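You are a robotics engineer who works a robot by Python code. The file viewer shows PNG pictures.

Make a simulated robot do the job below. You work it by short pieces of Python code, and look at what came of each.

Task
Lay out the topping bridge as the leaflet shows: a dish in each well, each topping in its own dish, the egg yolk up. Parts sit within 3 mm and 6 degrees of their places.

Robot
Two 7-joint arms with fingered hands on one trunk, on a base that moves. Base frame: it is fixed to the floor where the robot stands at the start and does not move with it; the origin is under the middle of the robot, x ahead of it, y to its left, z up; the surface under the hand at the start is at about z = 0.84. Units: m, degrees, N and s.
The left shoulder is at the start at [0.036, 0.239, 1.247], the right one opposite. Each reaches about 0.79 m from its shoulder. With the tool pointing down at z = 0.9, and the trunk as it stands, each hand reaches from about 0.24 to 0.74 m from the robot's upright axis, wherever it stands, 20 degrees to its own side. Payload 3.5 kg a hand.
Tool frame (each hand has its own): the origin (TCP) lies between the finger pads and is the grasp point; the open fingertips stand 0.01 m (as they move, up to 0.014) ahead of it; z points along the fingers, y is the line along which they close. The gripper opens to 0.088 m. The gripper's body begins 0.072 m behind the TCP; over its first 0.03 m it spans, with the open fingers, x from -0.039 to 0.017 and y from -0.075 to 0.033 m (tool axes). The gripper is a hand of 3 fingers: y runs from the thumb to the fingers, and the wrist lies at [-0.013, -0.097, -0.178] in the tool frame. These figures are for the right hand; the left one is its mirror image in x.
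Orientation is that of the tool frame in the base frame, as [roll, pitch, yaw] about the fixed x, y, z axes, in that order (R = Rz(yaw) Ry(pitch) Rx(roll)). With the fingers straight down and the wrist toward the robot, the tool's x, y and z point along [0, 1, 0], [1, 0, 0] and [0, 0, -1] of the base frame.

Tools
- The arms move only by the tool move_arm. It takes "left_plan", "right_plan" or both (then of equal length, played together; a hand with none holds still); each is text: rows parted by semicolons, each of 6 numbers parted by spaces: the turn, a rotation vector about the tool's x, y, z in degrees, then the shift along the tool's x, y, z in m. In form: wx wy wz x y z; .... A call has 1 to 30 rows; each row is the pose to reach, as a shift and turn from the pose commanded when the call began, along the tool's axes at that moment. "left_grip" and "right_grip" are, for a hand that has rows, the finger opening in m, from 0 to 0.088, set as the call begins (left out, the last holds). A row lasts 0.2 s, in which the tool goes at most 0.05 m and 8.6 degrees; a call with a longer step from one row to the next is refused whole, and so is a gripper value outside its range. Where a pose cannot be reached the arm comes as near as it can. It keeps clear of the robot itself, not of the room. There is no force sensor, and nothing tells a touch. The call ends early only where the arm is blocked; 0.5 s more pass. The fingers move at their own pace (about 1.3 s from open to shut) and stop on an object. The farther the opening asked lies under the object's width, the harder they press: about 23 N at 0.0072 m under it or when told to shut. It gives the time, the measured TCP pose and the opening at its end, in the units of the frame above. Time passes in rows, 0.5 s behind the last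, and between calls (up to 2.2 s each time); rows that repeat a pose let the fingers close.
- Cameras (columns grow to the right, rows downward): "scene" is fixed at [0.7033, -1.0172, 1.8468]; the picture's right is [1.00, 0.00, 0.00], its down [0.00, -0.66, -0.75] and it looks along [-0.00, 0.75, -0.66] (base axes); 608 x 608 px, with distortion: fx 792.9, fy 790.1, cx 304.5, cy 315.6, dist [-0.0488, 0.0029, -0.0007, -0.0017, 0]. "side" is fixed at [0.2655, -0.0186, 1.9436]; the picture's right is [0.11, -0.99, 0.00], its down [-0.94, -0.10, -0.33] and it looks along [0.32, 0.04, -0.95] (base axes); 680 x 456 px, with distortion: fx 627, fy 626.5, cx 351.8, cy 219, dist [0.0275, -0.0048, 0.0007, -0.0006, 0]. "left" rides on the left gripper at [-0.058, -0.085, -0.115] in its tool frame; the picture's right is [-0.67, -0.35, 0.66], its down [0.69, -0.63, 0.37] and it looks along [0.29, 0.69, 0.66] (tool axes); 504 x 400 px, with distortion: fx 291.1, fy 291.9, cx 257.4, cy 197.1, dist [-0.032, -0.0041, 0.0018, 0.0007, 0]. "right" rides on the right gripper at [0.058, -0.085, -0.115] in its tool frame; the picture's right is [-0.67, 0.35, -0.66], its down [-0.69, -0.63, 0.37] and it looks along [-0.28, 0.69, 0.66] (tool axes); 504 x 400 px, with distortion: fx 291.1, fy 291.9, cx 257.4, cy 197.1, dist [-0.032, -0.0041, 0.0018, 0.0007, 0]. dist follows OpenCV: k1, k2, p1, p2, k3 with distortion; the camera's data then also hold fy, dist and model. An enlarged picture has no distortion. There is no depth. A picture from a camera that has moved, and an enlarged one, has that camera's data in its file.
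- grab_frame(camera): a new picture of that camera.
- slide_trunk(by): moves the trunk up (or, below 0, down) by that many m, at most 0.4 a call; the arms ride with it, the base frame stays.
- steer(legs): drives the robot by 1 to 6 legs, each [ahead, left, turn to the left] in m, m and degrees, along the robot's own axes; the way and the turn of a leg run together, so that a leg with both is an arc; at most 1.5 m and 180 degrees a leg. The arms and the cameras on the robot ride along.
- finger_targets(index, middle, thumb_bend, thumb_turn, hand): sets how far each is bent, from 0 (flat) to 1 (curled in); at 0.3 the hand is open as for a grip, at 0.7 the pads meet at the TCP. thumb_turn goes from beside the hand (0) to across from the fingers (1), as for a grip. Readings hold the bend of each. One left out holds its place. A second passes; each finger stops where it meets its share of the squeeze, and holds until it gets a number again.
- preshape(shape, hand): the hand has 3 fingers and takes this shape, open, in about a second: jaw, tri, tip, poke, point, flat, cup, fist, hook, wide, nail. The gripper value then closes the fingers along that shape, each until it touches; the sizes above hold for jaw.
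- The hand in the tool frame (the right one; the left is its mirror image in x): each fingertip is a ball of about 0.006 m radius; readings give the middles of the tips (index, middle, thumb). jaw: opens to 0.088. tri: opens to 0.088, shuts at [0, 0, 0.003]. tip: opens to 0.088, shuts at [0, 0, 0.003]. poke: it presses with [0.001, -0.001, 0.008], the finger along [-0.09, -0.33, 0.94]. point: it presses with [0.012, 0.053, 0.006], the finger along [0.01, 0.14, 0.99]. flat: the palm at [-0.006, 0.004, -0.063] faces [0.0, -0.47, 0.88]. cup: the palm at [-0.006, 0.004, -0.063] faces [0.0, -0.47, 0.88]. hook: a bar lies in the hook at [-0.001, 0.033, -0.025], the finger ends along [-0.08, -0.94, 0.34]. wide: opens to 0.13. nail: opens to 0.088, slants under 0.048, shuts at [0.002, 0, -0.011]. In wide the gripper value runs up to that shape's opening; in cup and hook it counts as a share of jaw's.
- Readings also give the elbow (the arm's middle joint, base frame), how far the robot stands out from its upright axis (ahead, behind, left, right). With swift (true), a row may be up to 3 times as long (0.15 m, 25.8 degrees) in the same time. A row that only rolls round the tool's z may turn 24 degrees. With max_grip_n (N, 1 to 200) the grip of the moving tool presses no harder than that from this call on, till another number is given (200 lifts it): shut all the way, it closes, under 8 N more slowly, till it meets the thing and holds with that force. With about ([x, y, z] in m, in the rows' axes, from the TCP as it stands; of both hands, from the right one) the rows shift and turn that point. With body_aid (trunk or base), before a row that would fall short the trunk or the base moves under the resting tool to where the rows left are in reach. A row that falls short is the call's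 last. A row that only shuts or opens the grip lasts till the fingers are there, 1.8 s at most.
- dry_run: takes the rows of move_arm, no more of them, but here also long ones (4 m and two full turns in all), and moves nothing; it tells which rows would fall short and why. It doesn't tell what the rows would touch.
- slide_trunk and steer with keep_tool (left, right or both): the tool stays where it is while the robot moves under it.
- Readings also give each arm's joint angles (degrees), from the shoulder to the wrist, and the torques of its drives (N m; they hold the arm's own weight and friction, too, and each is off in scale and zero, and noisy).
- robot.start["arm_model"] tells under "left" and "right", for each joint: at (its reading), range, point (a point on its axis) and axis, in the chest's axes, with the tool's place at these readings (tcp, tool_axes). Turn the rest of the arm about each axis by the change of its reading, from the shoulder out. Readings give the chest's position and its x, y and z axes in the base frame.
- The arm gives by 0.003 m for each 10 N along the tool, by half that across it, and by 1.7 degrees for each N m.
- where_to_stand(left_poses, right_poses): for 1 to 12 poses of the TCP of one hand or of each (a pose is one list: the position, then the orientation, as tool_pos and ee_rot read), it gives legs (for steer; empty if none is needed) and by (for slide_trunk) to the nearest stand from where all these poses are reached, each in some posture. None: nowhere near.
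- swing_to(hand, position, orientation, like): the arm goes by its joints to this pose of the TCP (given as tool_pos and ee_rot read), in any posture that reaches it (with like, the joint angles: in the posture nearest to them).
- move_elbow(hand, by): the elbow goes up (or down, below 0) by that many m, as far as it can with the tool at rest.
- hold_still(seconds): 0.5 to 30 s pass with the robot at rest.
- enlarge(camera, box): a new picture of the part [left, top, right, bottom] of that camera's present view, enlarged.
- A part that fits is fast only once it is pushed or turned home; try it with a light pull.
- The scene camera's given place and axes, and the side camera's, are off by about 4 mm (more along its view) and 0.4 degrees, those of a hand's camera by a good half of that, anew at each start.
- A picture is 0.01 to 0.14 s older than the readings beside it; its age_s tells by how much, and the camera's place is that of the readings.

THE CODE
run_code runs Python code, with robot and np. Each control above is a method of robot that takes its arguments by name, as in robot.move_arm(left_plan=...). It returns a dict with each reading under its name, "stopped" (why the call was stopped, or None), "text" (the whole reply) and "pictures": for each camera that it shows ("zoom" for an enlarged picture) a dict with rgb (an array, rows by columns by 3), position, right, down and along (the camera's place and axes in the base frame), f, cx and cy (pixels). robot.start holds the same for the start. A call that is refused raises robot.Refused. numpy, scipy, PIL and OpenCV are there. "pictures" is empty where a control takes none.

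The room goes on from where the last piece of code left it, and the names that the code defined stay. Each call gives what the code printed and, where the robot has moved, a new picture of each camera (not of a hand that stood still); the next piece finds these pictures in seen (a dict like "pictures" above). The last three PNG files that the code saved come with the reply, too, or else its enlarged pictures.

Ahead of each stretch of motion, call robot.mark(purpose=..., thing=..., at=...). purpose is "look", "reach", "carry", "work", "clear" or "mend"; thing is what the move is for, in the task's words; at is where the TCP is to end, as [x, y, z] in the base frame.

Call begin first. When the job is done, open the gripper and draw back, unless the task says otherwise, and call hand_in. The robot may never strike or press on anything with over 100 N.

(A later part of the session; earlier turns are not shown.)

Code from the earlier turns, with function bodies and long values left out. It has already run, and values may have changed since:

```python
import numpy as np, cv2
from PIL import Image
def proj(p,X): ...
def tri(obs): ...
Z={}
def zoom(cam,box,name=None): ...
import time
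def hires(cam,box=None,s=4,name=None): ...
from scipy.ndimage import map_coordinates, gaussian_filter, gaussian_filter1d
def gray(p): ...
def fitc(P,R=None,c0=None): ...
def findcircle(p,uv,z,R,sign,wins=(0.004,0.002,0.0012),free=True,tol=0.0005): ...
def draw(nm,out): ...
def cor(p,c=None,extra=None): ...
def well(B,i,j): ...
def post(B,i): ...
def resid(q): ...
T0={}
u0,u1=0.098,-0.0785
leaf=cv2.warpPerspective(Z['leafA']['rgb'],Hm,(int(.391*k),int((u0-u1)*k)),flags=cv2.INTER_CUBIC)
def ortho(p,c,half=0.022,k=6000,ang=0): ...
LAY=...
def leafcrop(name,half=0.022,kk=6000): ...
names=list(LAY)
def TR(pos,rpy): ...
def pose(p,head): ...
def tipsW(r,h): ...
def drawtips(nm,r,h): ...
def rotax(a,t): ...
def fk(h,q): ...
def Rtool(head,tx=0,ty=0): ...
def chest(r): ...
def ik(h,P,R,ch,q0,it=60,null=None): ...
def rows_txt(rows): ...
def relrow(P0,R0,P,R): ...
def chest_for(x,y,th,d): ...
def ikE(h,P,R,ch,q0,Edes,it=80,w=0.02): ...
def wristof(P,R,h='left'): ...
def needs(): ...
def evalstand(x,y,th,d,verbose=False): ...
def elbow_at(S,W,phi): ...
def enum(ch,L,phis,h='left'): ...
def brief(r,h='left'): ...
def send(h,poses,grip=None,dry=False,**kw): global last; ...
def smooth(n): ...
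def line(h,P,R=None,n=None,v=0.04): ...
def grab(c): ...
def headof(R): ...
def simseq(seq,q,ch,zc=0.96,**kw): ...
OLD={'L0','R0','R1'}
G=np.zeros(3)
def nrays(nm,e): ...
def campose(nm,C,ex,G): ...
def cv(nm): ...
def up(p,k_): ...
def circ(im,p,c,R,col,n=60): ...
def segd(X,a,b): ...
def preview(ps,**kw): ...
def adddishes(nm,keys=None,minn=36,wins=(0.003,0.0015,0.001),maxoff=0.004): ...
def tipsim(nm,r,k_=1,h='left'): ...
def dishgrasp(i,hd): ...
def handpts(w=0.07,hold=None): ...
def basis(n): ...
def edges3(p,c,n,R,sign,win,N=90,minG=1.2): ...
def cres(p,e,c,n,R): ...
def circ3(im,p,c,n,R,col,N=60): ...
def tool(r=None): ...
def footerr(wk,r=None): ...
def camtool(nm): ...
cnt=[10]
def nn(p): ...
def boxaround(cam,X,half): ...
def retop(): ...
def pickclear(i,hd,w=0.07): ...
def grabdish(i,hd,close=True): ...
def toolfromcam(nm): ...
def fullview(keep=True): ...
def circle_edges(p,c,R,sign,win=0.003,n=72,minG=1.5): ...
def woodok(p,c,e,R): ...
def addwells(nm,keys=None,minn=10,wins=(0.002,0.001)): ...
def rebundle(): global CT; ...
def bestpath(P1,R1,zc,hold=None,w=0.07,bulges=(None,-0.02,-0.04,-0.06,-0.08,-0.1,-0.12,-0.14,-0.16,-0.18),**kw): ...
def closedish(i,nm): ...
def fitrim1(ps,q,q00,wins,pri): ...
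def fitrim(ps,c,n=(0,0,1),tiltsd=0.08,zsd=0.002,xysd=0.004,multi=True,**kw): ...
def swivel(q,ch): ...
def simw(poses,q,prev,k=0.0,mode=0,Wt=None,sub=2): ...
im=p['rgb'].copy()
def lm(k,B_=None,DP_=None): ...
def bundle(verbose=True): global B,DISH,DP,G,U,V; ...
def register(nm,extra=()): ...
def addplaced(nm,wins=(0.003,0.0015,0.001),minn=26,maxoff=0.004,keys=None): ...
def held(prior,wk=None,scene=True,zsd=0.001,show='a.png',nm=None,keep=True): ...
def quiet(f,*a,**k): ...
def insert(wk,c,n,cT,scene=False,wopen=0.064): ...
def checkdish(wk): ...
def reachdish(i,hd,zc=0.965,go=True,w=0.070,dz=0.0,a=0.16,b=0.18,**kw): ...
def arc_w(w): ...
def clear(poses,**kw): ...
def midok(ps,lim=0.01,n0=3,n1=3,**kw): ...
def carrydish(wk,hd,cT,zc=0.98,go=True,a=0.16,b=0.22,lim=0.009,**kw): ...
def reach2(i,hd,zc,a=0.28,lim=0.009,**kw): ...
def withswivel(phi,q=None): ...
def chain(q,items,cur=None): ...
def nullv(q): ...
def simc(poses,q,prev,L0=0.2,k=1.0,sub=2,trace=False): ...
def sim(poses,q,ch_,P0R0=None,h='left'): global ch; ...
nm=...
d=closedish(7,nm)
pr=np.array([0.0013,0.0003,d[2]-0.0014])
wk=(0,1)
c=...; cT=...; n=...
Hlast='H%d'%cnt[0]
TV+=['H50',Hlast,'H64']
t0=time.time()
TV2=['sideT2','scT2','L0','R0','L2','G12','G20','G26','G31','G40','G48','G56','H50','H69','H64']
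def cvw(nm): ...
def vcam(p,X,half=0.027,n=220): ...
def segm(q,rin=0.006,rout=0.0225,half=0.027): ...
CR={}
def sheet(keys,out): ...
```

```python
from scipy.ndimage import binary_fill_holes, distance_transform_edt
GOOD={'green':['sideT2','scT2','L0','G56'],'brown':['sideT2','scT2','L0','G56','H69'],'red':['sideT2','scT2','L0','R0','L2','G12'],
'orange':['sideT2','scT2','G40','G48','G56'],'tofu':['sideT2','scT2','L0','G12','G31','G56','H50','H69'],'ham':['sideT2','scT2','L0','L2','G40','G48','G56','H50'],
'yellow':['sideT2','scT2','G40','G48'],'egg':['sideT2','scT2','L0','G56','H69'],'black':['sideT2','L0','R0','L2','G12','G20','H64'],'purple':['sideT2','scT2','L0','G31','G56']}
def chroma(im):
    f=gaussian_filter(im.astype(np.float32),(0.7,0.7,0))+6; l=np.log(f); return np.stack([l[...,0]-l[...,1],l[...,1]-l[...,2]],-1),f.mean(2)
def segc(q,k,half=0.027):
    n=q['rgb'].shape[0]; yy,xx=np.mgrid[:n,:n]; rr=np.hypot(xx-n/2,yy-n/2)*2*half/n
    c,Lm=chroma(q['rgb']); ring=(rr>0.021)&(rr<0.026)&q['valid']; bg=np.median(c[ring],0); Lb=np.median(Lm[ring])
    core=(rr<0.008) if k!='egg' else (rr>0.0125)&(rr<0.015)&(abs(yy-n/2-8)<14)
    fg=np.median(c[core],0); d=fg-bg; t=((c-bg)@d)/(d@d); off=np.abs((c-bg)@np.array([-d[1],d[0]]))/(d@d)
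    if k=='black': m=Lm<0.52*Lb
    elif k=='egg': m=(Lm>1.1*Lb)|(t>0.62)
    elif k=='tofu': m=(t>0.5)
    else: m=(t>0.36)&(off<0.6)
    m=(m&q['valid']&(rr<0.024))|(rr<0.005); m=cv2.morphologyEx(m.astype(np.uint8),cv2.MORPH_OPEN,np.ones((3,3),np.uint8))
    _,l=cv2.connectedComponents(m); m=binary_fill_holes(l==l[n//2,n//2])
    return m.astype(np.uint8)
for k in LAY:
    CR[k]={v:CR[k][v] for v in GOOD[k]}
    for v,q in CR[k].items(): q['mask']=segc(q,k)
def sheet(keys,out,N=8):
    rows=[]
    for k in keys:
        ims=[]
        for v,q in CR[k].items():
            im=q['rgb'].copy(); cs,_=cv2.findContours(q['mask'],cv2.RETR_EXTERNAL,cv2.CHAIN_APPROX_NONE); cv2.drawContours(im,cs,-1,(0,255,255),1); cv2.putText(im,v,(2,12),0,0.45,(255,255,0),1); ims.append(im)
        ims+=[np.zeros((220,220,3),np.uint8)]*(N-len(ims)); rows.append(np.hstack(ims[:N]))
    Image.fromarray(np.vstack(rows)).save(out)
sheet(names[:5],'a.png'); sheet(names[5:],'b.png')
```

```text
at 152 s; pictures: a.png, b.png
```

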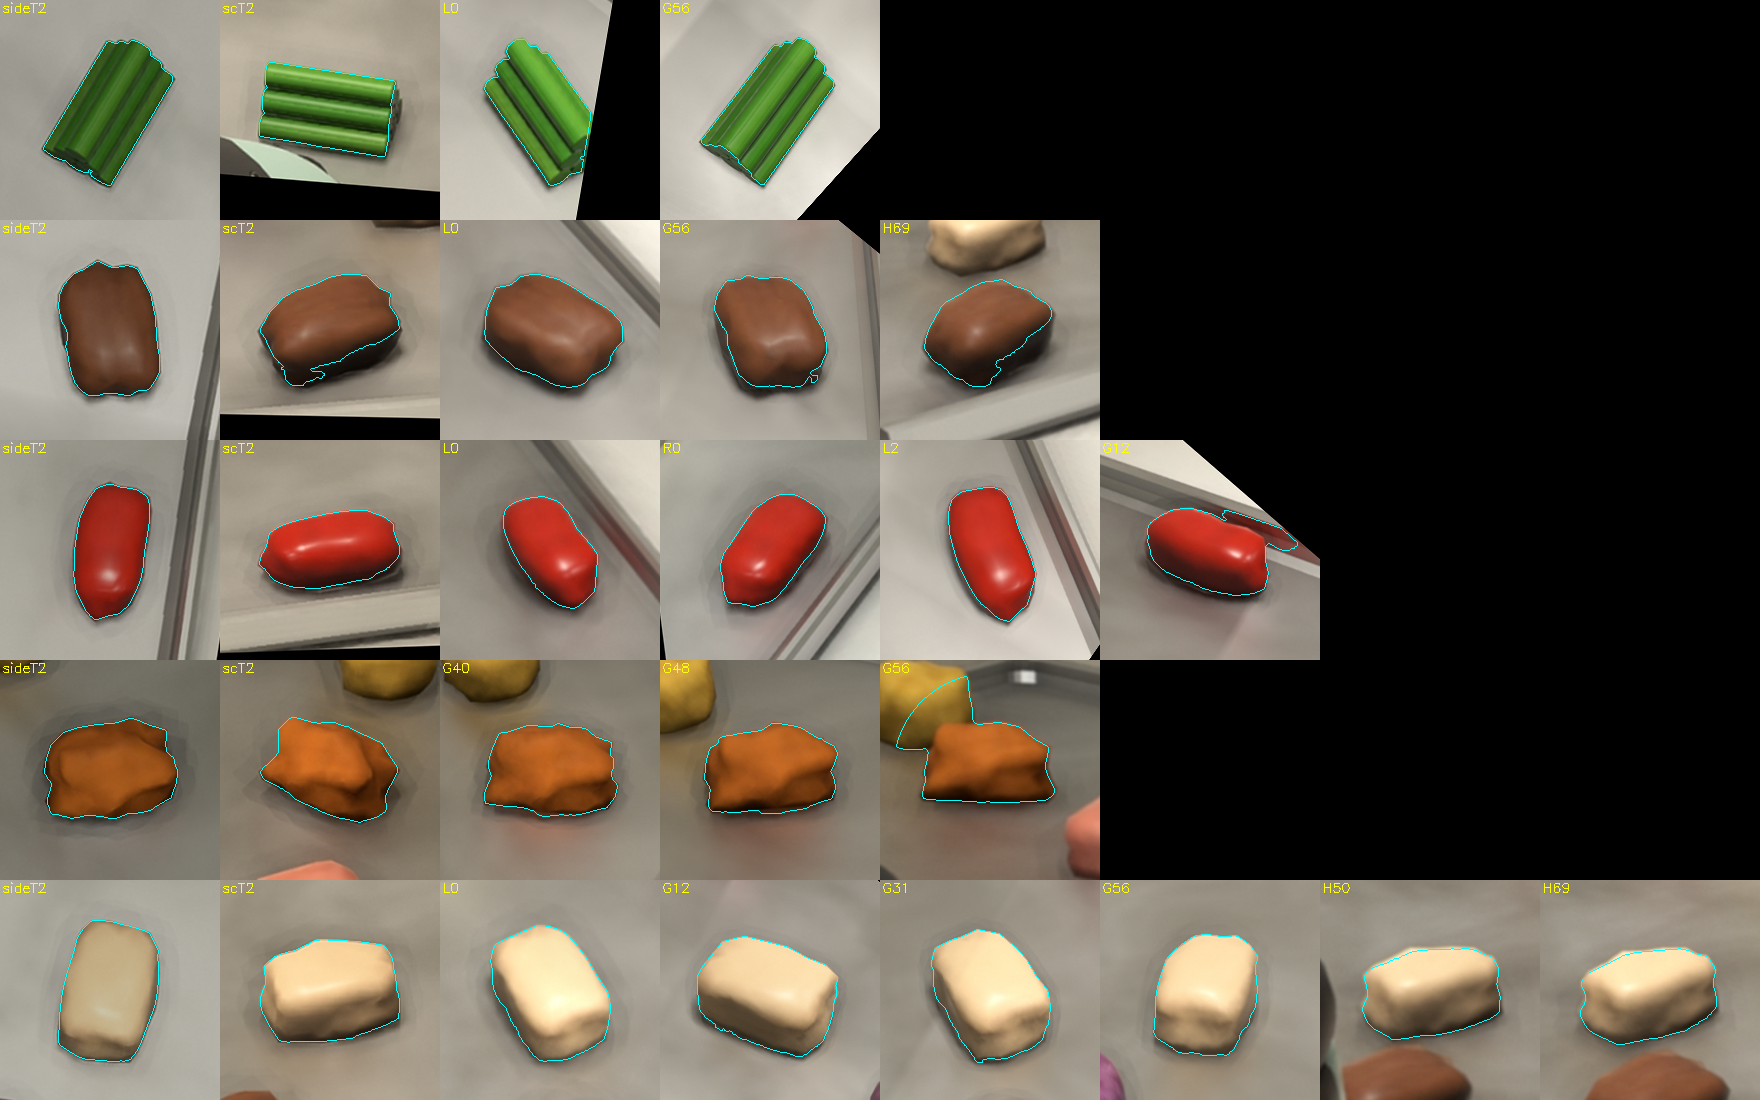

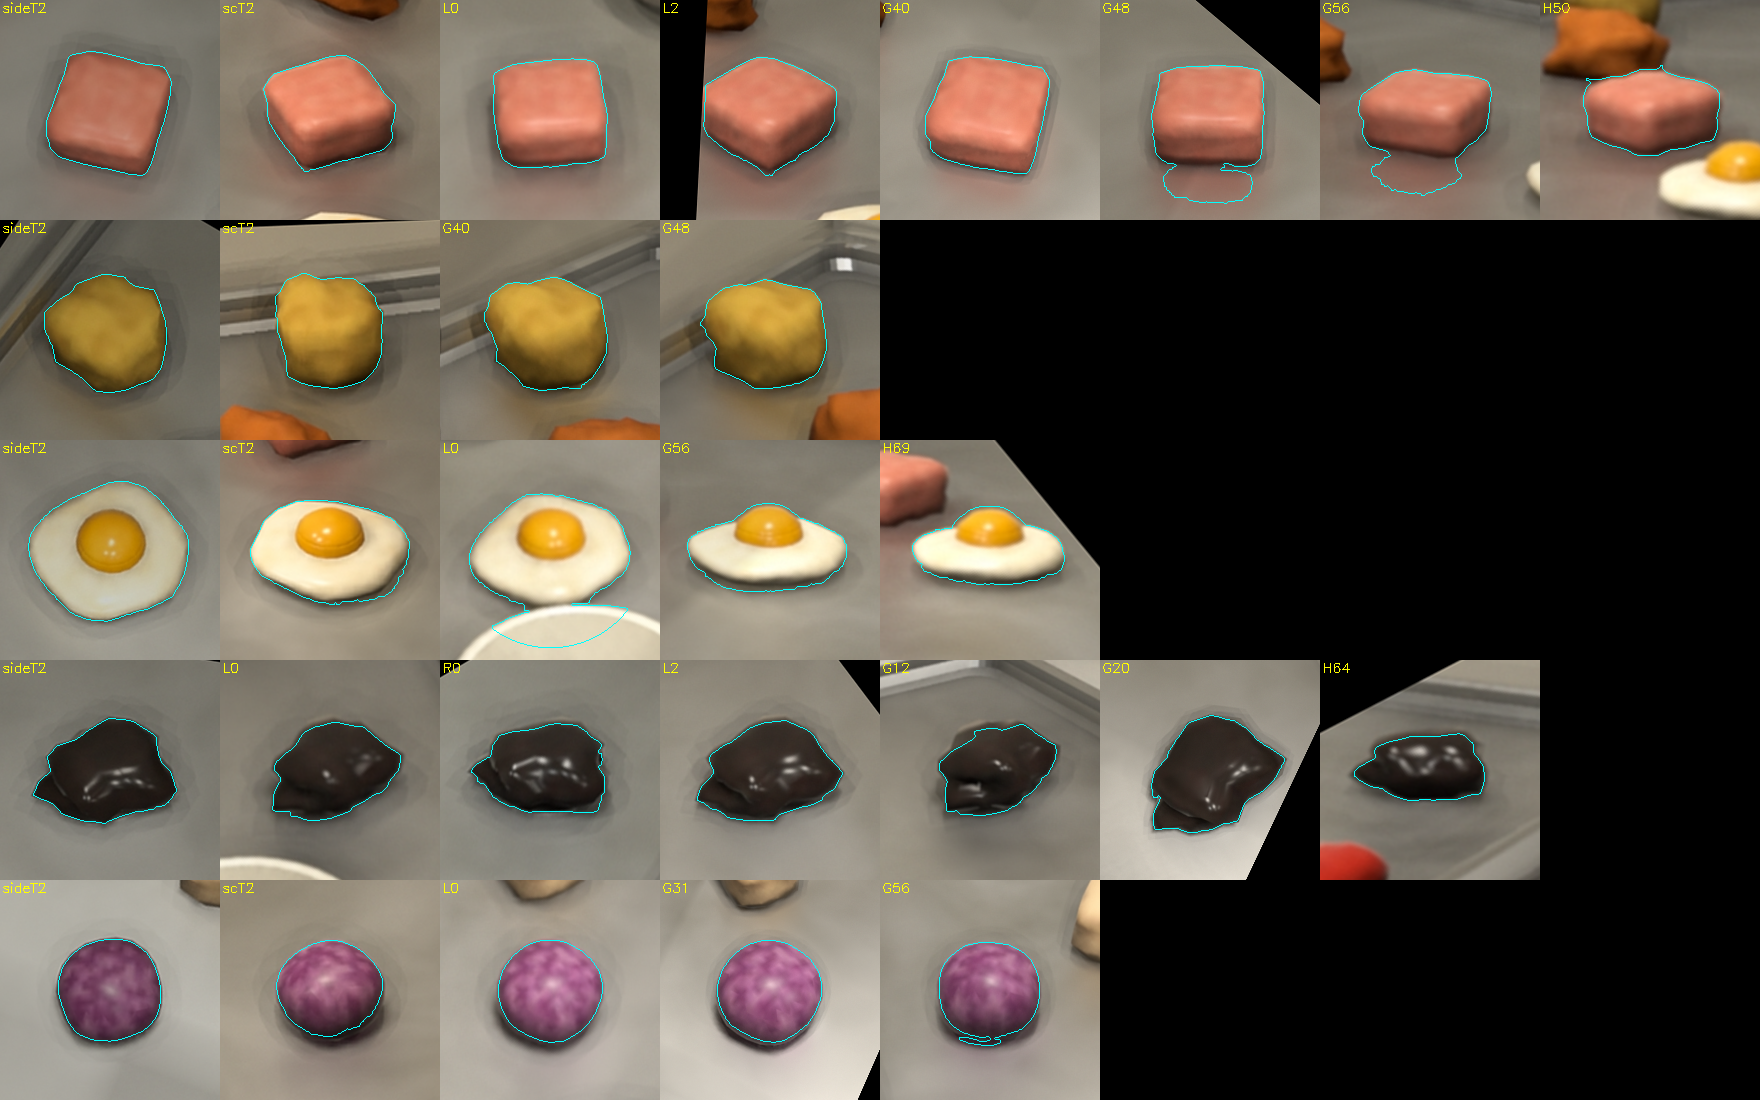

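```python
import inspect
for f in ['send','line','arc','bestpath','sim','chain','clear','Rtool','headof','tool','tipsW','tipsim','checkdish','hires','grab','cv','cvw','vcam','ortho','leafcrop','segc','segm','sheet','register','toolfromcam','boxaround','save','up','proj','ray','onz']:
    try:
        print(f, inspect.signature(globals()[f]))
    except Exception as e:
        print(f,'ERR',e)
print(list(Z.keys()))
print({k:list(v.keys()) for k,v in CR.items()})
print(GOOD)
```

```text
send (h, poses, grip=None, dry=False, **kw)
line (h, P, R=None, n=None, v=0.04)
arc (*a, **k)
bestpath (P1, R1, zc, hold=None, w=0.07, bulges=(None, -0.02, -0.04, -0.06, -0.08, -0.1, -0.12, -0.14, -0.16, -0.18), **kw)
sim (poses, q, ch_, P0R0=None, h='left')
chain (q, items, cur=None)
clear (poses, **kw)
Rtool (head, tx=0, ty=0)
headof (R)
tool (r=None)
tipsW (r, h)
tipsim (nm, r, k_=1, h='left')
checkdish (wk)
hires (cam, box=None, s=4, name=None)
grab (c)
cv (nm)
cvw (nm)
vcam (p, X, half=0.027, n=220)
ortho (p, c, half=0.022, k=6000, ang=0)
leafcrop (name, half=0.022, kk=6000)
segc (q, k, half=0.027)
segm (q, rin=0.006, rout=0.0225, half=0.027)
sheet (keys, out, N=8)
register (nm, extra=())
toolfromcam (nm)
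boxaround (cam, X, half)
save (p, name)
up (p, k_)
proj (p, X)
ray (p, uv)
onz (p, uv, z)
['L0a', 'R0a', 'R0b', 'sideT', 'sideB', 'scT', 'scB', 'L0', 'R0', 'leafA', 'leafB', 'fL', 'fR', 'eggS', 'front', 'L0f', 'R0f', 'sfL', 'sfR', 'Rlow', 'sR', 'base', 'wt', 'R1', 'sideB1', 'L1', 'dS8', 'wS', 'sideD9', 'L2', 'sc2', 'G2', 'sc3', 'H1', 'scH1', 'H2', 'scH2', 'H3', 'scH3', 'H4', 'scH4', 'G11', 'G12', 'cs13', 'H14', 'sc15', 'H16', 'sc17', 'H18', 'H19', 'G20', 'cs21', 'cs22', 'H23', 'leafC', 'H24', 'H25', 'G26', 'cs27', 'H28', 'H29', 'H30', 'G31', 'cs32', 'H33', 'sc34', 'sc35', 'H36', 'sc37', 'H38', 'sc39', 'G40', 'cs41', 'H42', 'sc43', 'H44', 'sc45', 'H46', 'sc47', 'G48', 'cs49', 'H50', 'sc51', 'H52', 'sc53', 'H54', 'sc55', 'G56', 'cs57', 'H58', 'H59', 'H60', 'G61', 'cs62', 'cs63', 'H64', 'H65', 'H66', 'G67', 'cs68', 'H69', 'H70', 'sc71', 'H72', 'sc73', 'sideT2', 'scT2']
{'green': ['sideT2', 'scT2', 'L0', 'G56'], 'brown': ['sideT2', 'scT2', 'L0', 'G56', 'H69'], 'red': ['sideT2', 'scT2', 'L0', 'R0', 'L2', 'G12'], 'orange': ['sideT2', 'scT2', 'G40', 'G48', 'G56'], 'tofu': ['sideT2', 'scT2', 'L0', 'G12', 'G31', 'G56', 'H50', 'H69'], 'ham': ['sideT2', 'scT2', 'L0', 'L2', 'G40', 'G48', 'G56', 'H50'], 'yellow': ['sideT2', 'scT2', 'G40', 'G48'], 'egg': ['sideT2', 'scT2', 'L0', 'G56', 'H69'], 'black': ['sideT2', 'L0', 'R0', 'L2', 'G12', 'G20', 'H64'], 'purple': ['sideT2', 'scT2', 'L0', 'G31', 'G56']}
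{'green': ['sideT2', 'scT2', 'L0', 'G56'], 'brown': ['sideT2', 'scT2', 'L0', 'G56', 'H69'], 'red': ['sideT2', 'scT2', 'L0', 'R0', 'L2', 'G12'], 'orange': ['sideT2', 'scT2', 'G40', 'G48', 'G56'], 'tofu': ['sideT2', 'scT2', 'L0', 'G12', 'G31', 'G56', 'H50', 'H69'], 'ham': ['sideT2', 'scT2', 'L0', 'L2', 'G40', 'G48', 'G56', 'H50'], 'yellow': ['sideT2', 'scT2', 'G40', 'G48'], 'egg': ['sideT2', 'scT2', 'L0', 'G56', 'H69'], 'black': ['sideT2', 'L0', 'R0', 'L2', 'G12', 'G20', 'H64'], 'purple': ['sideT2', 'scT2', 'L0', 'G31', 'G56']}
at 152 s; pictures: none, as the robot has not moved
```

```python
import cv2
from PIL import Image
ims=[]
for n in ['green','brown','red','orange','tofu','ham','yellow','egg','black','purple']:
    a=leafcrop(n,half=0.03,kk=6000)
    ims.append(np.array(a))
print(ims[0].shape, ims[0].dtype)
im=np.vstack([np.hstack(ims[:5]),np.hstack(ims[5:])])
Image.fromarray(im.astype(np.uint8)).save('leafsheet.png')
Image.fromarray(Z['sideT2']['rgb']).save('sideT2.png')
Image.fromarray(Z['scT2']['rgb']).save('scT2.png')
print(Z['sideT2']['rgb'].shape,Z['scT2']['rgb'].shape, Z['leafA']['rgb'].shape, Z['leafB']['rgb'].shape,Z['leafC']['rgb'].shape)
```

```text
Traceback (most recent call last):
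  File "code88", line 5, in <module>
    a=leafcrop(n,half=0.03,kk=6000)
  File "code11", line 22, in leafcrop
    i,j=LAY[name]; c=((0.1955+(i-2)*.0782)*k,(u0-(j-.5)*.0782)*k); n=int(2*half*kk); s=k/kk
                      ~~~~~~~~~~~~~~~~~~~~^~
TypeError: can't multiply sequence by non-int of type 'float'
at 152 s; pictures: none, as the robot has not moved
```

```python
print(u0, np.array(leaf).shape)
KLEAF=4000
def leafcrop(name,half=0.03,kk=6000):
    i,j=LAY[name]; c=((0.1955+(i-2)*.0782)*KLEAF,(u0-(j-.5)*.0782)*KLEAF); n=int(2*half*kk); s=KLEAF/kk
    M=np.array([[s,0,c[0]-s*n/2],[0,s,c[1]-s*n/2]])
    return cv2.warpAffine(np.array(leaf),M,(n,n),flags=cv2.INTER_CUBIC|cv2.WARP_INVERSE_MAP)
ims=[leafcrop(n) for n in ['green','brown','red','orange','tofu','ham','yellow','egg','black','purple']]
im=np.vstack([np.hstack(ims[:5]),np.hstack(ims[5:])])
Image.fromarray(im.astype(np.uint8)).save('leafsheet.png')
Image.fromarray(Z['sideT2']['rgb']).save('sideT2.png')
Image.fromarray(Z['scT2']['rgb']).save('scT2.png')
print(Z['sideT2']['rgb'].shape,Z['scT2']['rgb'].shape, Z['leafA']['rgb'].shape, Z['leafB']['rgb'].shape,Z['leafC']['rgb'].shape)
```

```text
0.098 (706, 1564, 3)
(1062, 1230, 3) (762, 900, 3) (384, 756, 3) (360, 684, 3) (660, 840, 3)
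at 152 s; pictures: leafsheet.png, sideT2.png, scT2.png
```

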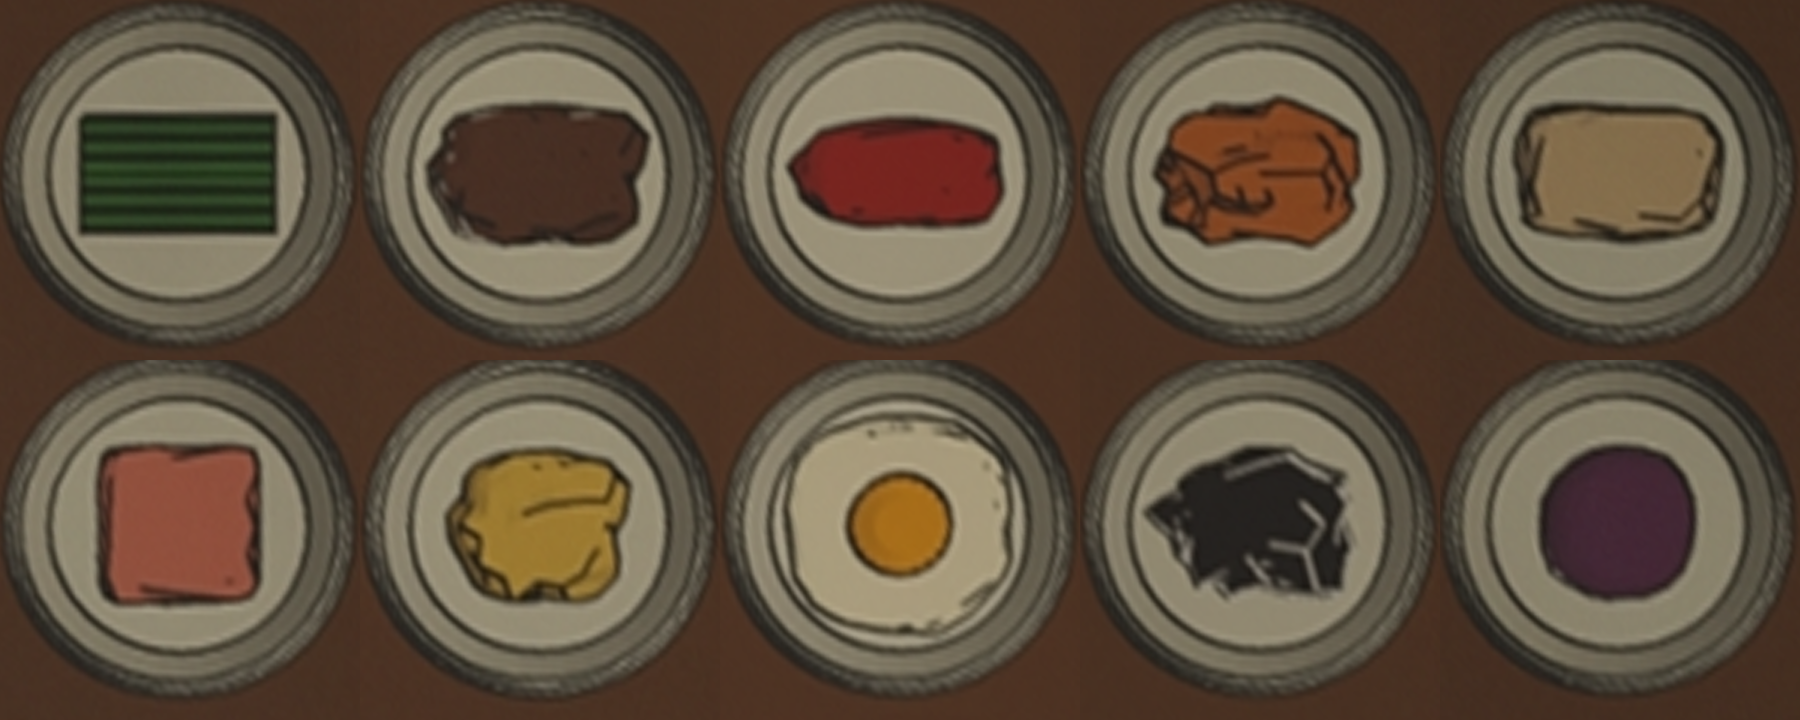

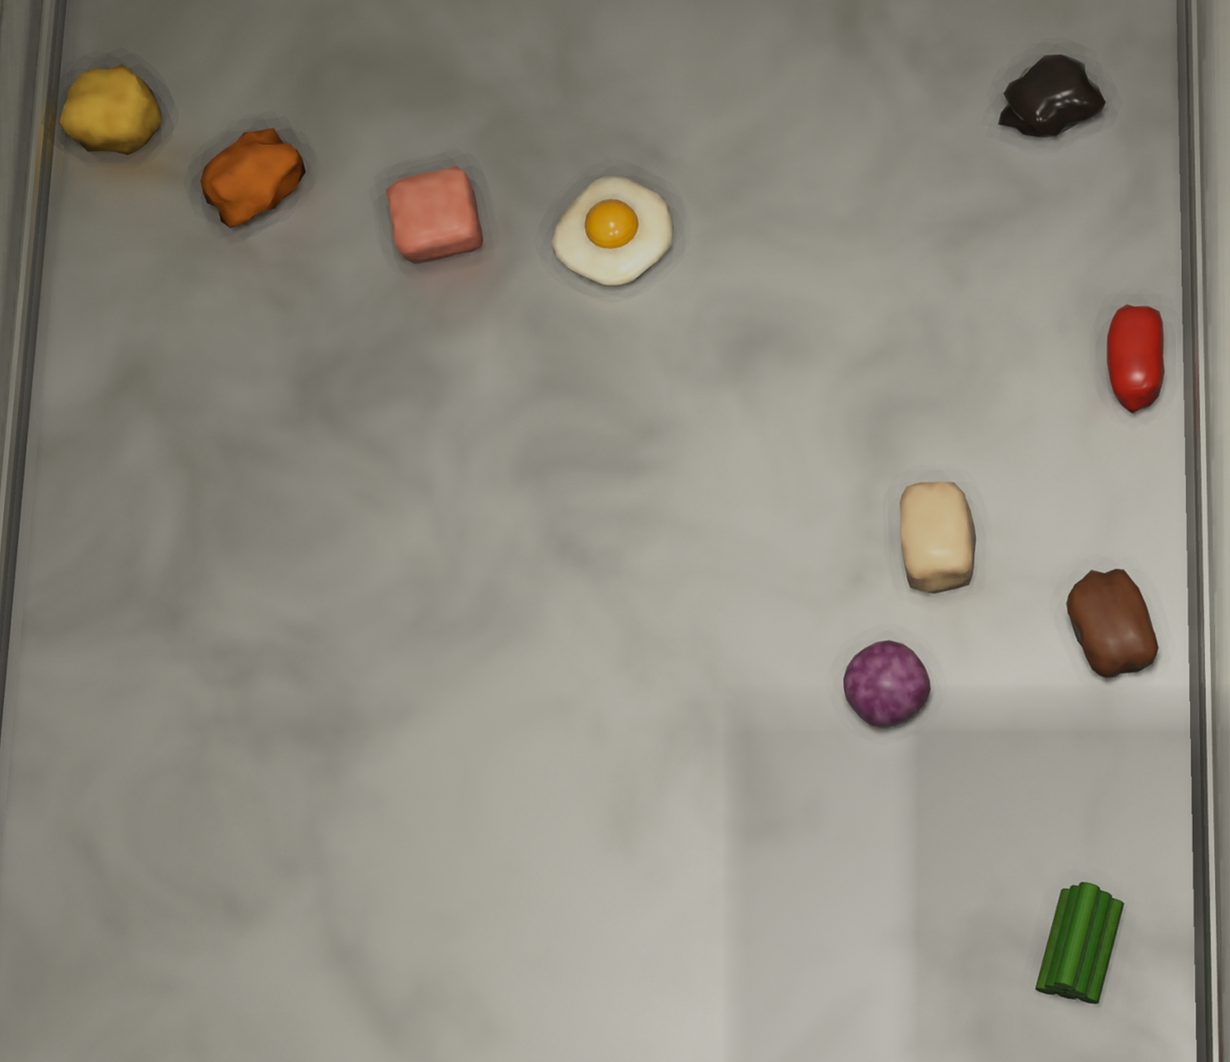

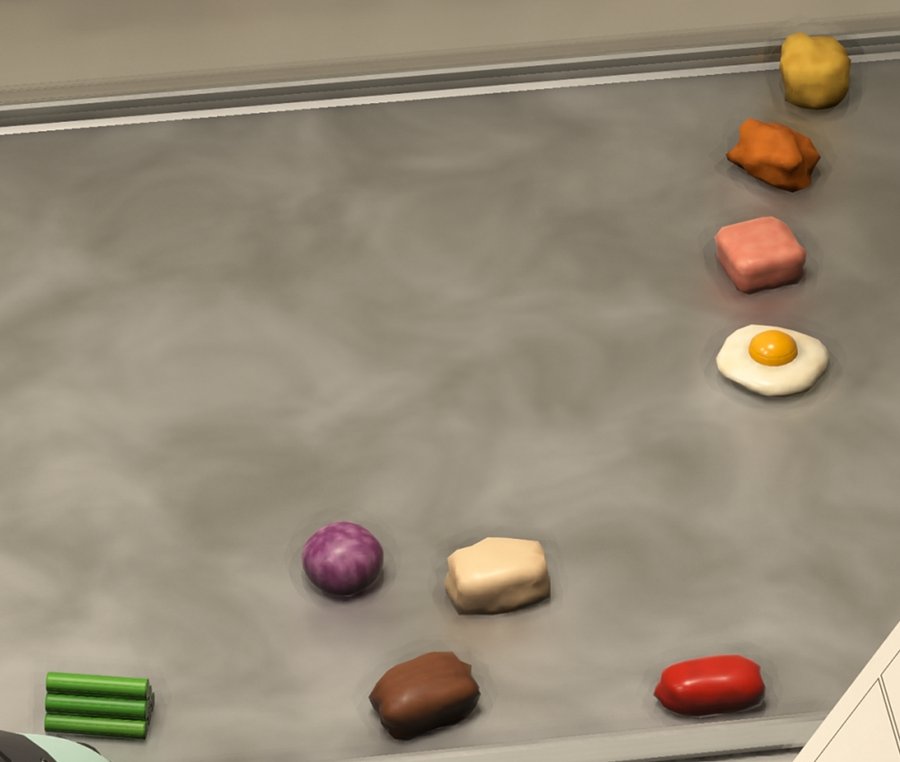

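```python
from scipy import ndimage as ndi, optimize as opt
# fix masks
for k_,v_ in [('brown','scT2'),('brown','H69'),('brown','G56'),('purple','scT2')]:
    try: CR[k_][v_]['mask']=segm(CR[k_][v_])
    except Exception as e: print(k_,v_,e)
USE={k:[v for v in GOOD[k] if (k,v) not in [('red','G12'),('orange','G56'),('ham','G48'),('ham','G56'),('egg','L0')]] for k in GOOD}
q=CR['red']['sideT2']; print(q.keys(), q['mask'].shape, q['mask'].dtype)
for k_ in USE:
    print(k_,[(v,np.round(np.degrees(np.arctan2(CR[k_][v]['along'][1],CR[k_][v]['along'][0]))),np.round(np.degrees(np.arcsin(-CR[k_][v]['along'][2]))),round(float(np.linalg.norm(np.array(CR[k_][v]['position'])-T0[k_])),2)) for v in USE[k_]])
```

```text
dict_keys(['position', 'right', 'down', 'along', 'f', 'cx', 'cy', 'valid', 'rgb', 'mask']) (220, 220) uint8
green [('sideT2', np.float64(24.0), np.float64(73.0), 1.14), ('scT2', np.float64(97.0), np.float64(41.0), 1.51), ('L0', np.float64(-37.0), np.float64(58.0), 0.42), ('G56', np.float64(29.0), np.float64(70.0), 0.14)]
brown [('sideT2', np.float64(19.0), np.float64(69.0), 1.17), ('scT2', np.float64(92.0), np.float64(41.0), 1.51), ('L0', np.float64(-25.0), np.float64(49.0), 0.47), ('G56', np.float64(11.0), np.float64(41.0), 0.19), ('H69', np.float64(68.0), np.float64(27.0), 0.32)]
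red [('sideT2', np.float64(16.0), np.float64(65.0), 1.2), ('scT2', np.float64(87.0), np.float64(41.0), 1.51), ('L0', np.float64(-19.0), np.float64(43.0), 0.53), ('R0', np.float64(39.0), np.float64(48.0), 0.61), ('L2', np.float64(-10.0), np.float64(65.0), 0.19)]
orange [('sideT2', np.float64(40.0), np.float64(58.0), 1.28), ('scT2', np.float64(87.0), np.float64(35.0), 1.74), ('G40', np.float64(52.0), np.float64(40.0), 0.2), ('G48', np.float64(37.0), np.float64(30.0), 0.26)]
tofu [('sideT2', np.float64(25.0), np.float64(67.0), 1.18), ('scT2', np.float64(91.0), np.float64(40.0), 1.55), ('L0', np.float64(-13.0), np.float64(49.0), 0.47), ('G12', np.float64(-51.0), np.float64(45.0), 0.18), ('G31', np.float64(-13.0), np.float64(43.0), 0.19), ('G56', np.float64(27.0), np.float64(35.0), 0.23), ('H50', np.float64(77.0), np.float64(22.0), 0.44), ('H69', np.float64(68.0), np.float64(23.0), 0.38)]
ham [('sideT2', np.float64(36.0), np.float64(60.0), 1.26), ('scT2', np.float64(87.0), np.float64(36.0), 1.69), ('L0', np.float64(15.0), np.float64(41.0), 0.54), ('L2', np.float64(65.0), np.float64(35.0), 0.29), ('G40', np.float64(34.0), np.float64(50.0), 0.17), ('H50', np.float64(72.0), np.float64(15.0), 0.63)]
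yellow [('sideT2', np.float64(42.0), np.float64(56.0), 1.3), ('scT2', np.float64(86.0), np.float64(34.0), 1.78), ('G40', np.float64(56.0), np.float64(31.0), 0.24), ('G48', np.float64(43.0), np.float64(25.0), 0.3)]
egg [('sideT2', np.float64(31.0), np.float64(61.0), 1.25), ('scT2', np.float64(86.0), np.float64(37.0), 1.65), ('G56', np.float64(38.0), np.float64(22.0), 0.36), ('H69', np.float64(63.0), np.float64(17.0), 0.52)]
black [('sideT2', np.float64(17.0), np.float64(61.0), 1.25), ('L0', np.float64(-10.0), np.float64(38.0), 0.59), ('R0', np.float64(36.0), np.float64(42.0), 0.68), ('L2', np.float64(9.0), np.float64(45.0), 0.24), ('G12', np.float64(-25.0), np.float64(26.0), 0.29), ('G20', np.float64(-12.0), np.float64(64.0), 0.15), ('H64', np.float64(37.0), np.float64(16.0), 0.55)]
purple [('sideT2', np.float64(29.0), np.float64(69.0), 1.17), ('scT2', np.float64(93.0), np.float64(40.0), 1.56), ('L0', np.float64(-14.0), np.float64(54.0), 0.44), ('G31', np.float64(-15.0), np.float64(55.0), 0.15), ('G56', np.float64(39.0), np.float64(41.0), 0.19)]
at 152 s; pictures: none, as the robot has not moved
```

```python
def sdf(mask):
    m=mask>0
    return ndi.distance_transform_edt(~m)-ndi.distance_transform_edt(m)
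def projN(p,X):
    d=X-np.array(p['position']); z=d@np.array(p['along'])
    return np.stack([p['cx']+p['f']*(d@np.array(p['right']))/z, p['cy']+p['f']*(d@np.array(p['down']))/z],-1)
ZF=0.843
HULL={}
def hull(k,step=0.0006,iters=4):
    c=np.array(T0[k]); g=np.arange(-0.024,0.0241,step); gz=np.arange(ZF,ZF+0.028,step)
    X=np.stack(np.meshgrid(c[0]+g,c[1]+g,gz,indexing='ij'),-1); sh=X.shape[:3]; Xf=X.reshape(-1,3)
    V={}
    for v in USE[k]:
        q=CR[k][v]; V[v]=(projN(q,Xf),sdf(q['mask']),q['mask']>0)
    off={v:np.zeros(2) for v in V}
    def val(v): 
        uv=V[v][0]+off[v]; return ndi.map_coordinates(V[v][1],[uv[:,1],uv[:,0]],order=1,cval=99)
    D={v:val(v) for v in V}
    for it in range(iters):
        for v in V:
            if v=='sideT2': continue
            oth=np.max([D[w] for w in V if w!=v],0)<1.0
            im=np.zeros((220,220),np.uint8); uv=np.round(V[v][0][oth]).astype(int); ok=(uv>=0).all(1)&(uv<220).all(1); im[uv[ok,1],uv[ok,0]]=1
            im=cv2.morphologyEx(im,cv2.MORPH_CLOSE,np.ones((5,5),np.uint8))
            S=sdf(im); ys,xs=np.nonzero(V[v][2]^ndi.binary_erosion(V[v][2]))
            def cost(o):
                d=ndi.map_coordinates(S,[ys-o[1],xs-o[0]],order=1,cval=30)
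                return np.mean(np.maximum(d+1.5,0)**2)+0.004*(o@o)
            r=opt.minimize(cost,off[v],method='Nelder-Mead',options=dict(initial_simplex=off[v]+np.array([[0,0],[3,0],[0,3]]),xatol=0.1,fatol=1e-3))
            off[v]=r.x; D[v]=val(v)
    H=(np.max(list(D.values()),0)<0.5).reshape(sh)
    HULL[k]=dict(H=H,x=c[0]+g,y=c[1]+g,z=gz,off=off)
    return HULL[k]
order=['green','brown','red','orange','tofu','ham','yellow','egg','black','purple']
import time;t=time.time()
for k_ in order:
    h=hull(k_); zz=h['z'][h['H'].any((0,1))]
    print(k_,'top',round(zz.max()-ZF,4),{v:np.round(o/220*54,1).tolist() for v,o in h['off'].items()})
print(time.time()-t)
```

```text
green top 0.0246 {'sideT2': [0.0, 0.0], 'scT2': [-2.1, -0.3], 'L0': [-1.7, 2.8], 'G56': [0.1, 1.2]}
brown top 0.024 {'sideT2': [0.0, 0.0], 'scT2': [0.1, 0.1], 'L0': [-0.0, -0.3], 'G56': [-0.4, 0.6], 'H69': [0.2, 0.7]}
red top 0.0216 {'sideT2': [0.0, 0.0], 'scT2': [-0.1, -0.1], 'L0': [-0.1, 0.3], 'R0': [-0.0, -0.1], 'L2': [-0.0, 0.2]}
orange top 0.0276 {'sideT2': [0.0, 0.0], 'scT2': [0.7, 0.5], 'G40': [0.1, 0.6], 'G48': [-0.3, 1.0]}
tofu top 0.021 {'sideT2': [0.0, 0.0], 'scT2': [-0.1, -0.3], 'L0': [-0.3, 0.1], 'G12': [-1.1, 0.8], 'G31': [-0.7, 0.4], 'G56': [-0.5, 0.1], 'H50': [0.4, -0.1], 'H69': [-0.2, 0.5]}
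ham top 0.0228 {'sideT2': [0.0, 0.0], 'scT2': [0.1, 0.1], 'L0': [-0.4, 0.2], 'L2': [-0.4, -0.1], 'G40': [-0.3, 0.1], 'H50': [0.3, 0.1]}
yellow top 0.0276 {'sideT2': [0.0, 0.0], 'scT2': [0.1, -0.0], 'G40': [-0.1, 0.3], 'G48': [-0.3, 0.5]}
egg top 0.0228 {'sideT2': [0.0, 0.0], 'scT2': [0.1, 0.1], 'G56': [-0.9, 0.6], 'H69': [-0.2, 0.3]}
black top 0.0192 {'sideT2': [0.0, 0.0], 'L0': [-1.4, 0.9], 'R0': [-0.6, -0.3], 'L2': [-0.9, 0.2], 'G12': [-2.1, 1.8], 'G20': [-1.8, -0.6], 'H64': [-0.1, 1.2]}
purple top 0.0276 {'sideT2': [0.0, 0.0], 'scT2': [1.4, 2.3], 'L0': [-0.1, 0.3], 'G31': [-0.3, 0.4], 'G56': [0.2, 1.3]}
14.76241135597229
at 152 s; pictures: none, as the robot has not moved
```

```python
KK=6000; HF=0.03; NN=int(2*HF*KK)
LM={}
for k_ in order:
    a=leafcrop(k_).astype(np.float32)
    yy,xx=np.mgrid[:NN,:NN]
    cy0=NN/2-(1.0 if LAY[k_][1]==1 else 2.3)*6
    r=np.hypot(xx-NN/2+1,yy-cy0)/6
    bg=np.median(a[(r>19.2)&(r<20.2)],0)
    d=np.linalg.norm(a-bg,axis=2)
    if k_=='egg':
        m=None
        g=a.mean(2); ang=np.radians(np.arange(0,360,3)); rr=np.arange(15.5,20.3,0.1)
        pts=[]
        for t_ in ang:
            v=ndi.map_coordinates(g,[cy0+6*rr*np.sin(t_),NN/2-1+6*rr*np.cos(t_)],order=1); pts.append(rr[np.argmin(v)])
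        pts=ndi.median_filter(np.array(pts),7,mode='wrap')
        m=np.zeros((NN,NN),np.uint8); cv2.fillPoly(m,[np.round(np.c_[NN/2-1+6*pts*np.cos(ang),cy0+6*pts*np.sin(ang)]).astype(np.int32)],1)
    else:
        m=(d>45)&(r<20.0); m=ndi.binary_opening(m,iterations=2); lab,n=ndi.label(m); m=lab==np.argmax(np.bincount(lab.ravel())[1:])+1; m=ndi.binary_fill_holes(m); m=ndi.binary_erosion(m,iterations=2)
    LM[k_]=dict(m=m.astype(np.uint8),c=(NN/2-1,cy0))
ZM={'green':0.0035,'brown':0.009,'red':0.008,'orange':0.008,'tofu':0.009,'ham':0.007,'yellow':0.010,'egg':0.003,'black':0.006,'purple':0.009}
def slice_(k):
    h=HULL[k]; sel=np.abs(h['z']-ZF-ZM[k])<(0.0035 if k not in('green','egg') else 0.0015)
    return h['H'][:,:,sel].any(2)
def render(k,hd,c):
    # picture with up = heading hd, right = hd-90, centre c
    h=HULL[k]; S=ndi.gaussian_filter(slice_(k).astype(float),0.7)
    yy,xx=np.mgrid[:NN,:NN]; r=(xx-LM[k]['c'][0])/KK; u=-(yy-LM[k]['c'][1])/KK; a=np.radians(hd)
    X=c[0]+u*np.cos(a)+r*np.sin(a); Y=c[1]+u*np.sin(a)-r*np.cos(a)
    return ndi.map_coordinates(S,[(X-h['x'][0])/0.0006,(Y-h['y'][0])/0.0006],order=1)
def radial(m,c,n=180):
    ang=np.arange(n)*2*np.pi/n; rr=np.arange(0,170,0.5)
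    v=ndi.map_coordinates(m.astype(float),[c[1]-np.outer(np.sin(ang),rr),c[0]+np.outer(np.cos(ang),rr)],order=1)
    return (v>0.5).sum(1)*0.5/6
MATCH={}
for k_ in order:
    h=HULL[k_]; S=slice_(k_); ii,jj=np.nonzero(S); c=np.array([h['x'][ii].mean(),h['y'][jj].mean()])
    cl=np.array(ndi.center_of_mass(LM[k_]['m']))[::-1]
    rl=radial(LM[k_]['m'],cl); ro=radial(render(k_,90,c),LM[k_]['c'])
    e=[]
    for s in range(180):
        d=np.roll(ro,-s)-rl; e.append(np.std(d))
    e=np.array(e); loc=[s for s in range(180) if e[s]<=e[s-1] and e[s]<=e[(s+1)%180]]; loc.sort(key=lambda s:e[s])
    MATCH[k_]=dict(c=c,cl=(cl-np.array(LM[k_]['c']))/6,cands=[((90+2*s+180)%360-180,round(e[s],2)) for s in loc[:4]])
    print(k_,np.round(c,4),'leaf centroid off',np.round(MATCH[k_]['cl'],1),'meanr',round(ro.mean(),1),round(rl.mean(),1),MATCH[k_]['cands'])
rows=[]
for cand in (0,1):
  for grp in (order[:5],order[5:]):
    row=[]
    for k_ in grp:
        hd=MATCH[k_]['cands'][cand][0]; a=leafcrop(k_).copy()
        m=render(k_,hd,MATCH[k_]['c']); m=ndi.shift(m,(MATCH[k_]['cl'][1]*6,MATCH[k_]['cl'][0]*6))
        cs,_=cv2.findContours((m>0.5).astype(np.uint8),cv2.RETR_EXTERNAL,cv2.CHAIN_APPROX_NONE); cv2.drawContours(a,cs,-1,(0,255,255),1)
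        cv2.putText(a,str(hd),(5,25),0,0.8,(255,255,255),2); row.append(a)
    rows.append(np.hstack(row))
Image.fromarray(np.vstack(rows)).save('match.png')
```

```text
green [0.5635 0.111 ] leaf centroid off [-0.3 -0.1] meanr 11.7 14.3 [(84, np.float64(1.03)), (-96, np.float64(1.03))]
brown [0.6638 0.1161] leaf centroid off [ 0.  -0.1] meanr 15.1 15.3 [(-62, np.float64(0.6)), (118, np.float64(0.79))]
red [0.7549 0.1215] leaf centroid off [ 0.2 -0.1] meanr 12.6 13.0 [(98, np.float64(0.37)), (-82, np.float64(0.71))]
orange [0.785  0.4139] leaf centroid off [-0.1 -0.1] meanr 16.6 14.8 [(-36, np.float64(2.06)), (138, np.float64(2.1)), (44, np.float64(2.11)), (-132, np.float64(2.14))]
tofu [0.6867 0.1746] leaf centroid off [-0.2 -0.5] meanr 14.8 15.0 [(106, np.float64(0.53)), (-74, np.float64(0.6))]
ham [0.7788 0.3526] leaf centroid off [-0.1 -0.4] meanr 16.4 15.0 [(100, np.float64(1.48)), (-80, np.float64(1.49)), (-170, np.float64(1.73)), (10, np.float64(1.74))]
yellow [0.8022 0.464 ] leaf centroid off [ 0.1 -0.1] meanr 16.0 14.5 [(176, np.float64(1.55)), (4, np.float64(1.82)), (-40, np.float64(1.86))]
egg [0.7811 0.2956] leaf centroid off [-0.1 -0.6] meanr 19.5 19.0 [(-32, np.float64(0.45)), (62, np.float64(0.5)), (148, np.float64(0.56)), (-112, np.float64(0.63))]
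black [0.8426 0.1601] leaf centroid off [-0.2 -0.6] meanr 14.8 14.2 [(42, np.float64(1.33)), (-104, np.float64(1.58))]
purple [0.6355 0.1825] leaf centroid off [-0.2 -0.6] meanr 13.2 13.3 [(88, np.float64(0.54)), (84, np.float64(0.54)), (-88, np.float64(0.63)), (-48, np.float64(0.64))]
at 152 s; pictures: match.png
```

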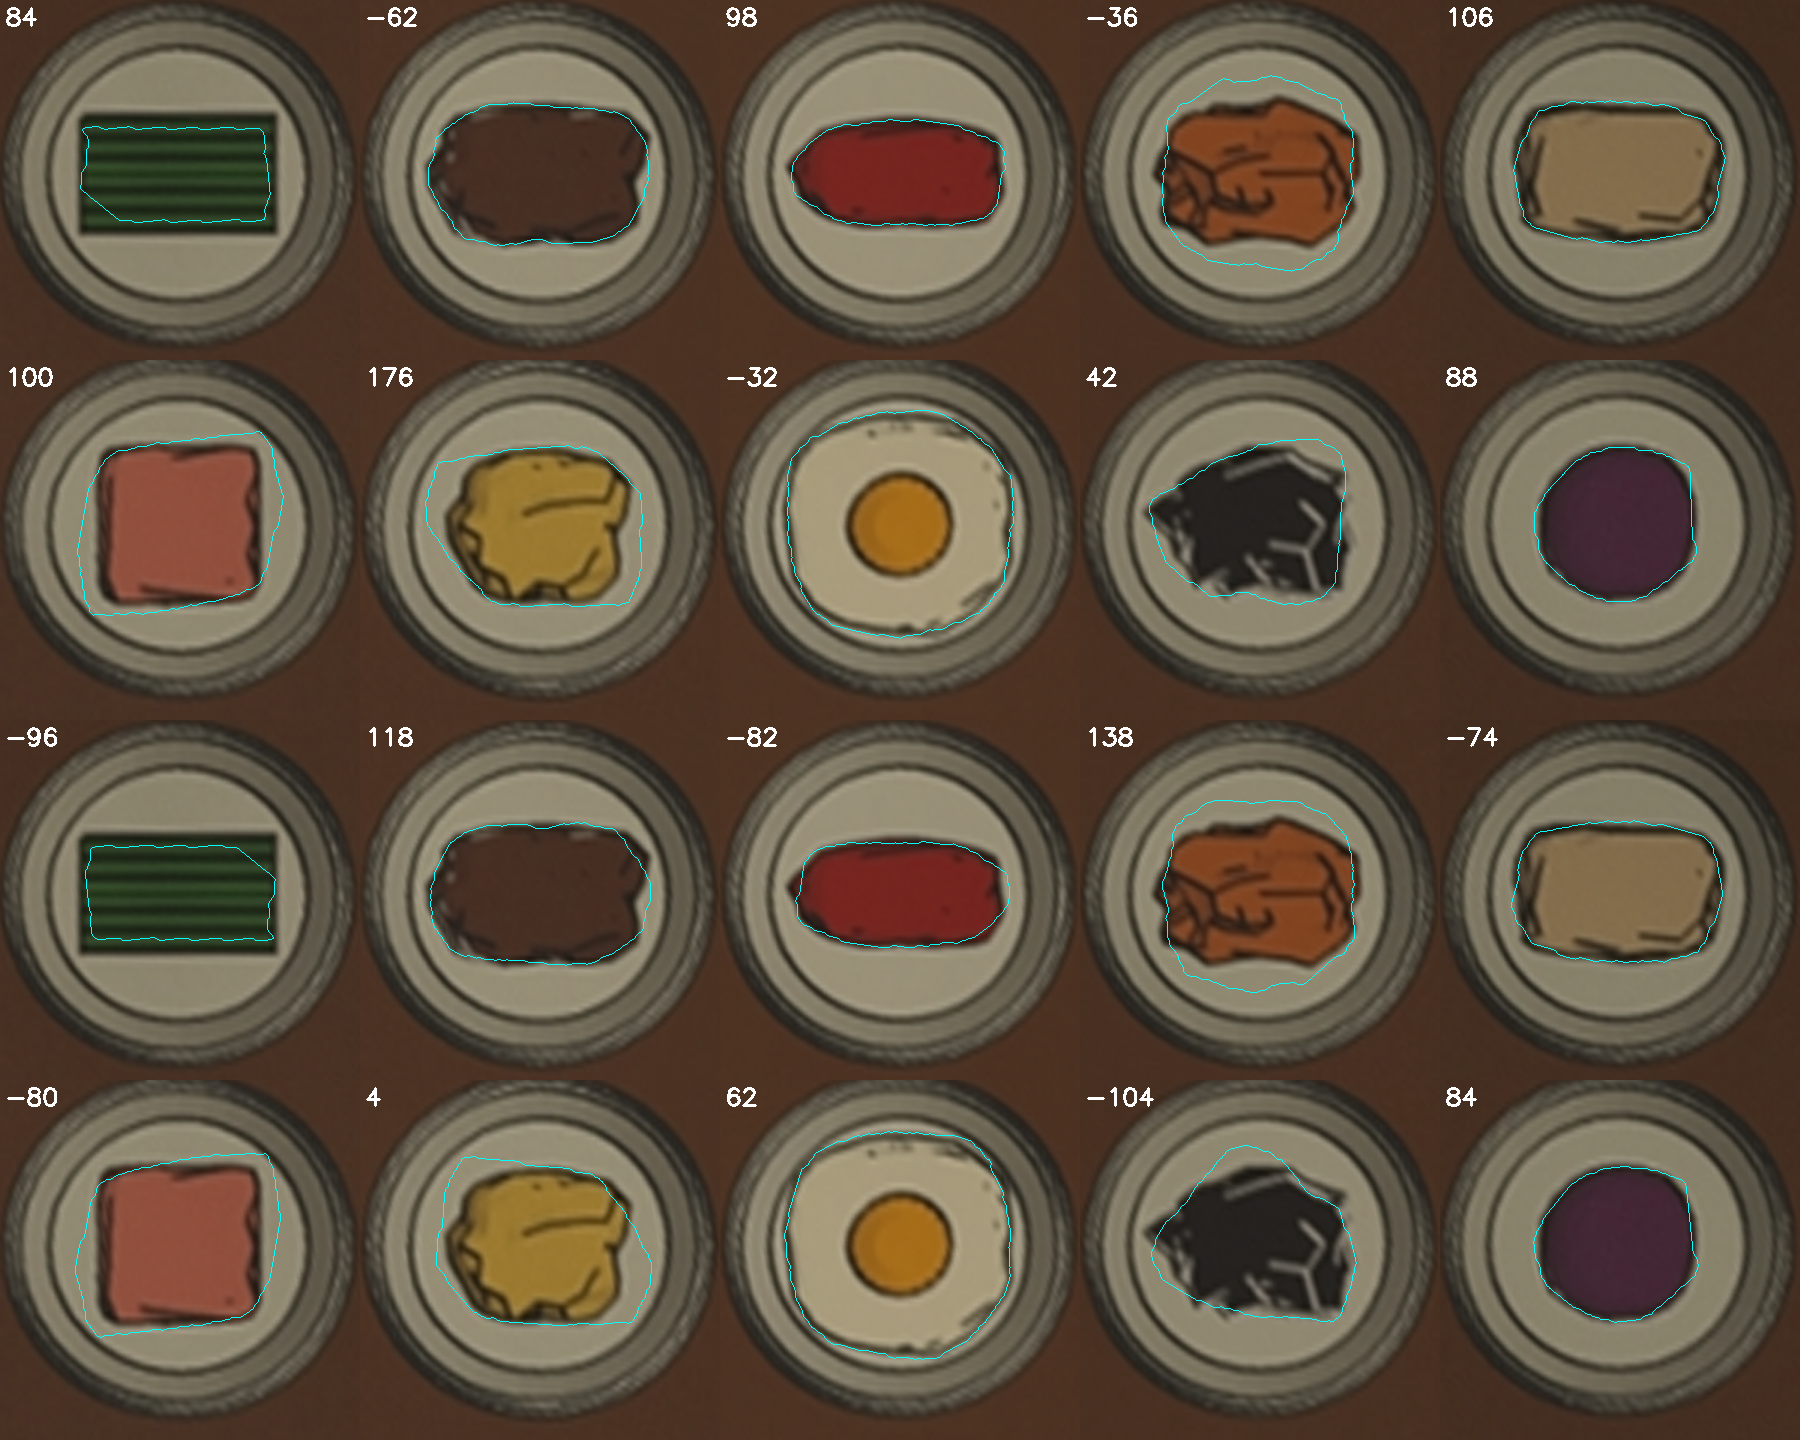

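```python
for n in ['L2','G12','G20','G56','G31','G40']: print(n,Z[n]['rgb'].shape)
def shr(a,w): return cv2.resize(a,(w,int(a.shape[0]*w/a.shape[1])),interpolation=cv2.INTER_AREA)
Image.fromarray(Z['G20']['rgb']).save('a1.png'); Image.fromarray(Z['G56']['rgb']).save('a2.png'); Image.fromarray(Z['L2']['rgb']).save('a3.png')
```

```text
L2 (810, 1272, 3)
G12 (1200, 1332, 3)
G20 (1200, 1332, 3)
G56 (1200, 1332, 3)
G31 (1200, 1332, 3)
G40 (1200, 1332, 3)
at 152 s; pictures: a1.png, a2.png, a3.png
```

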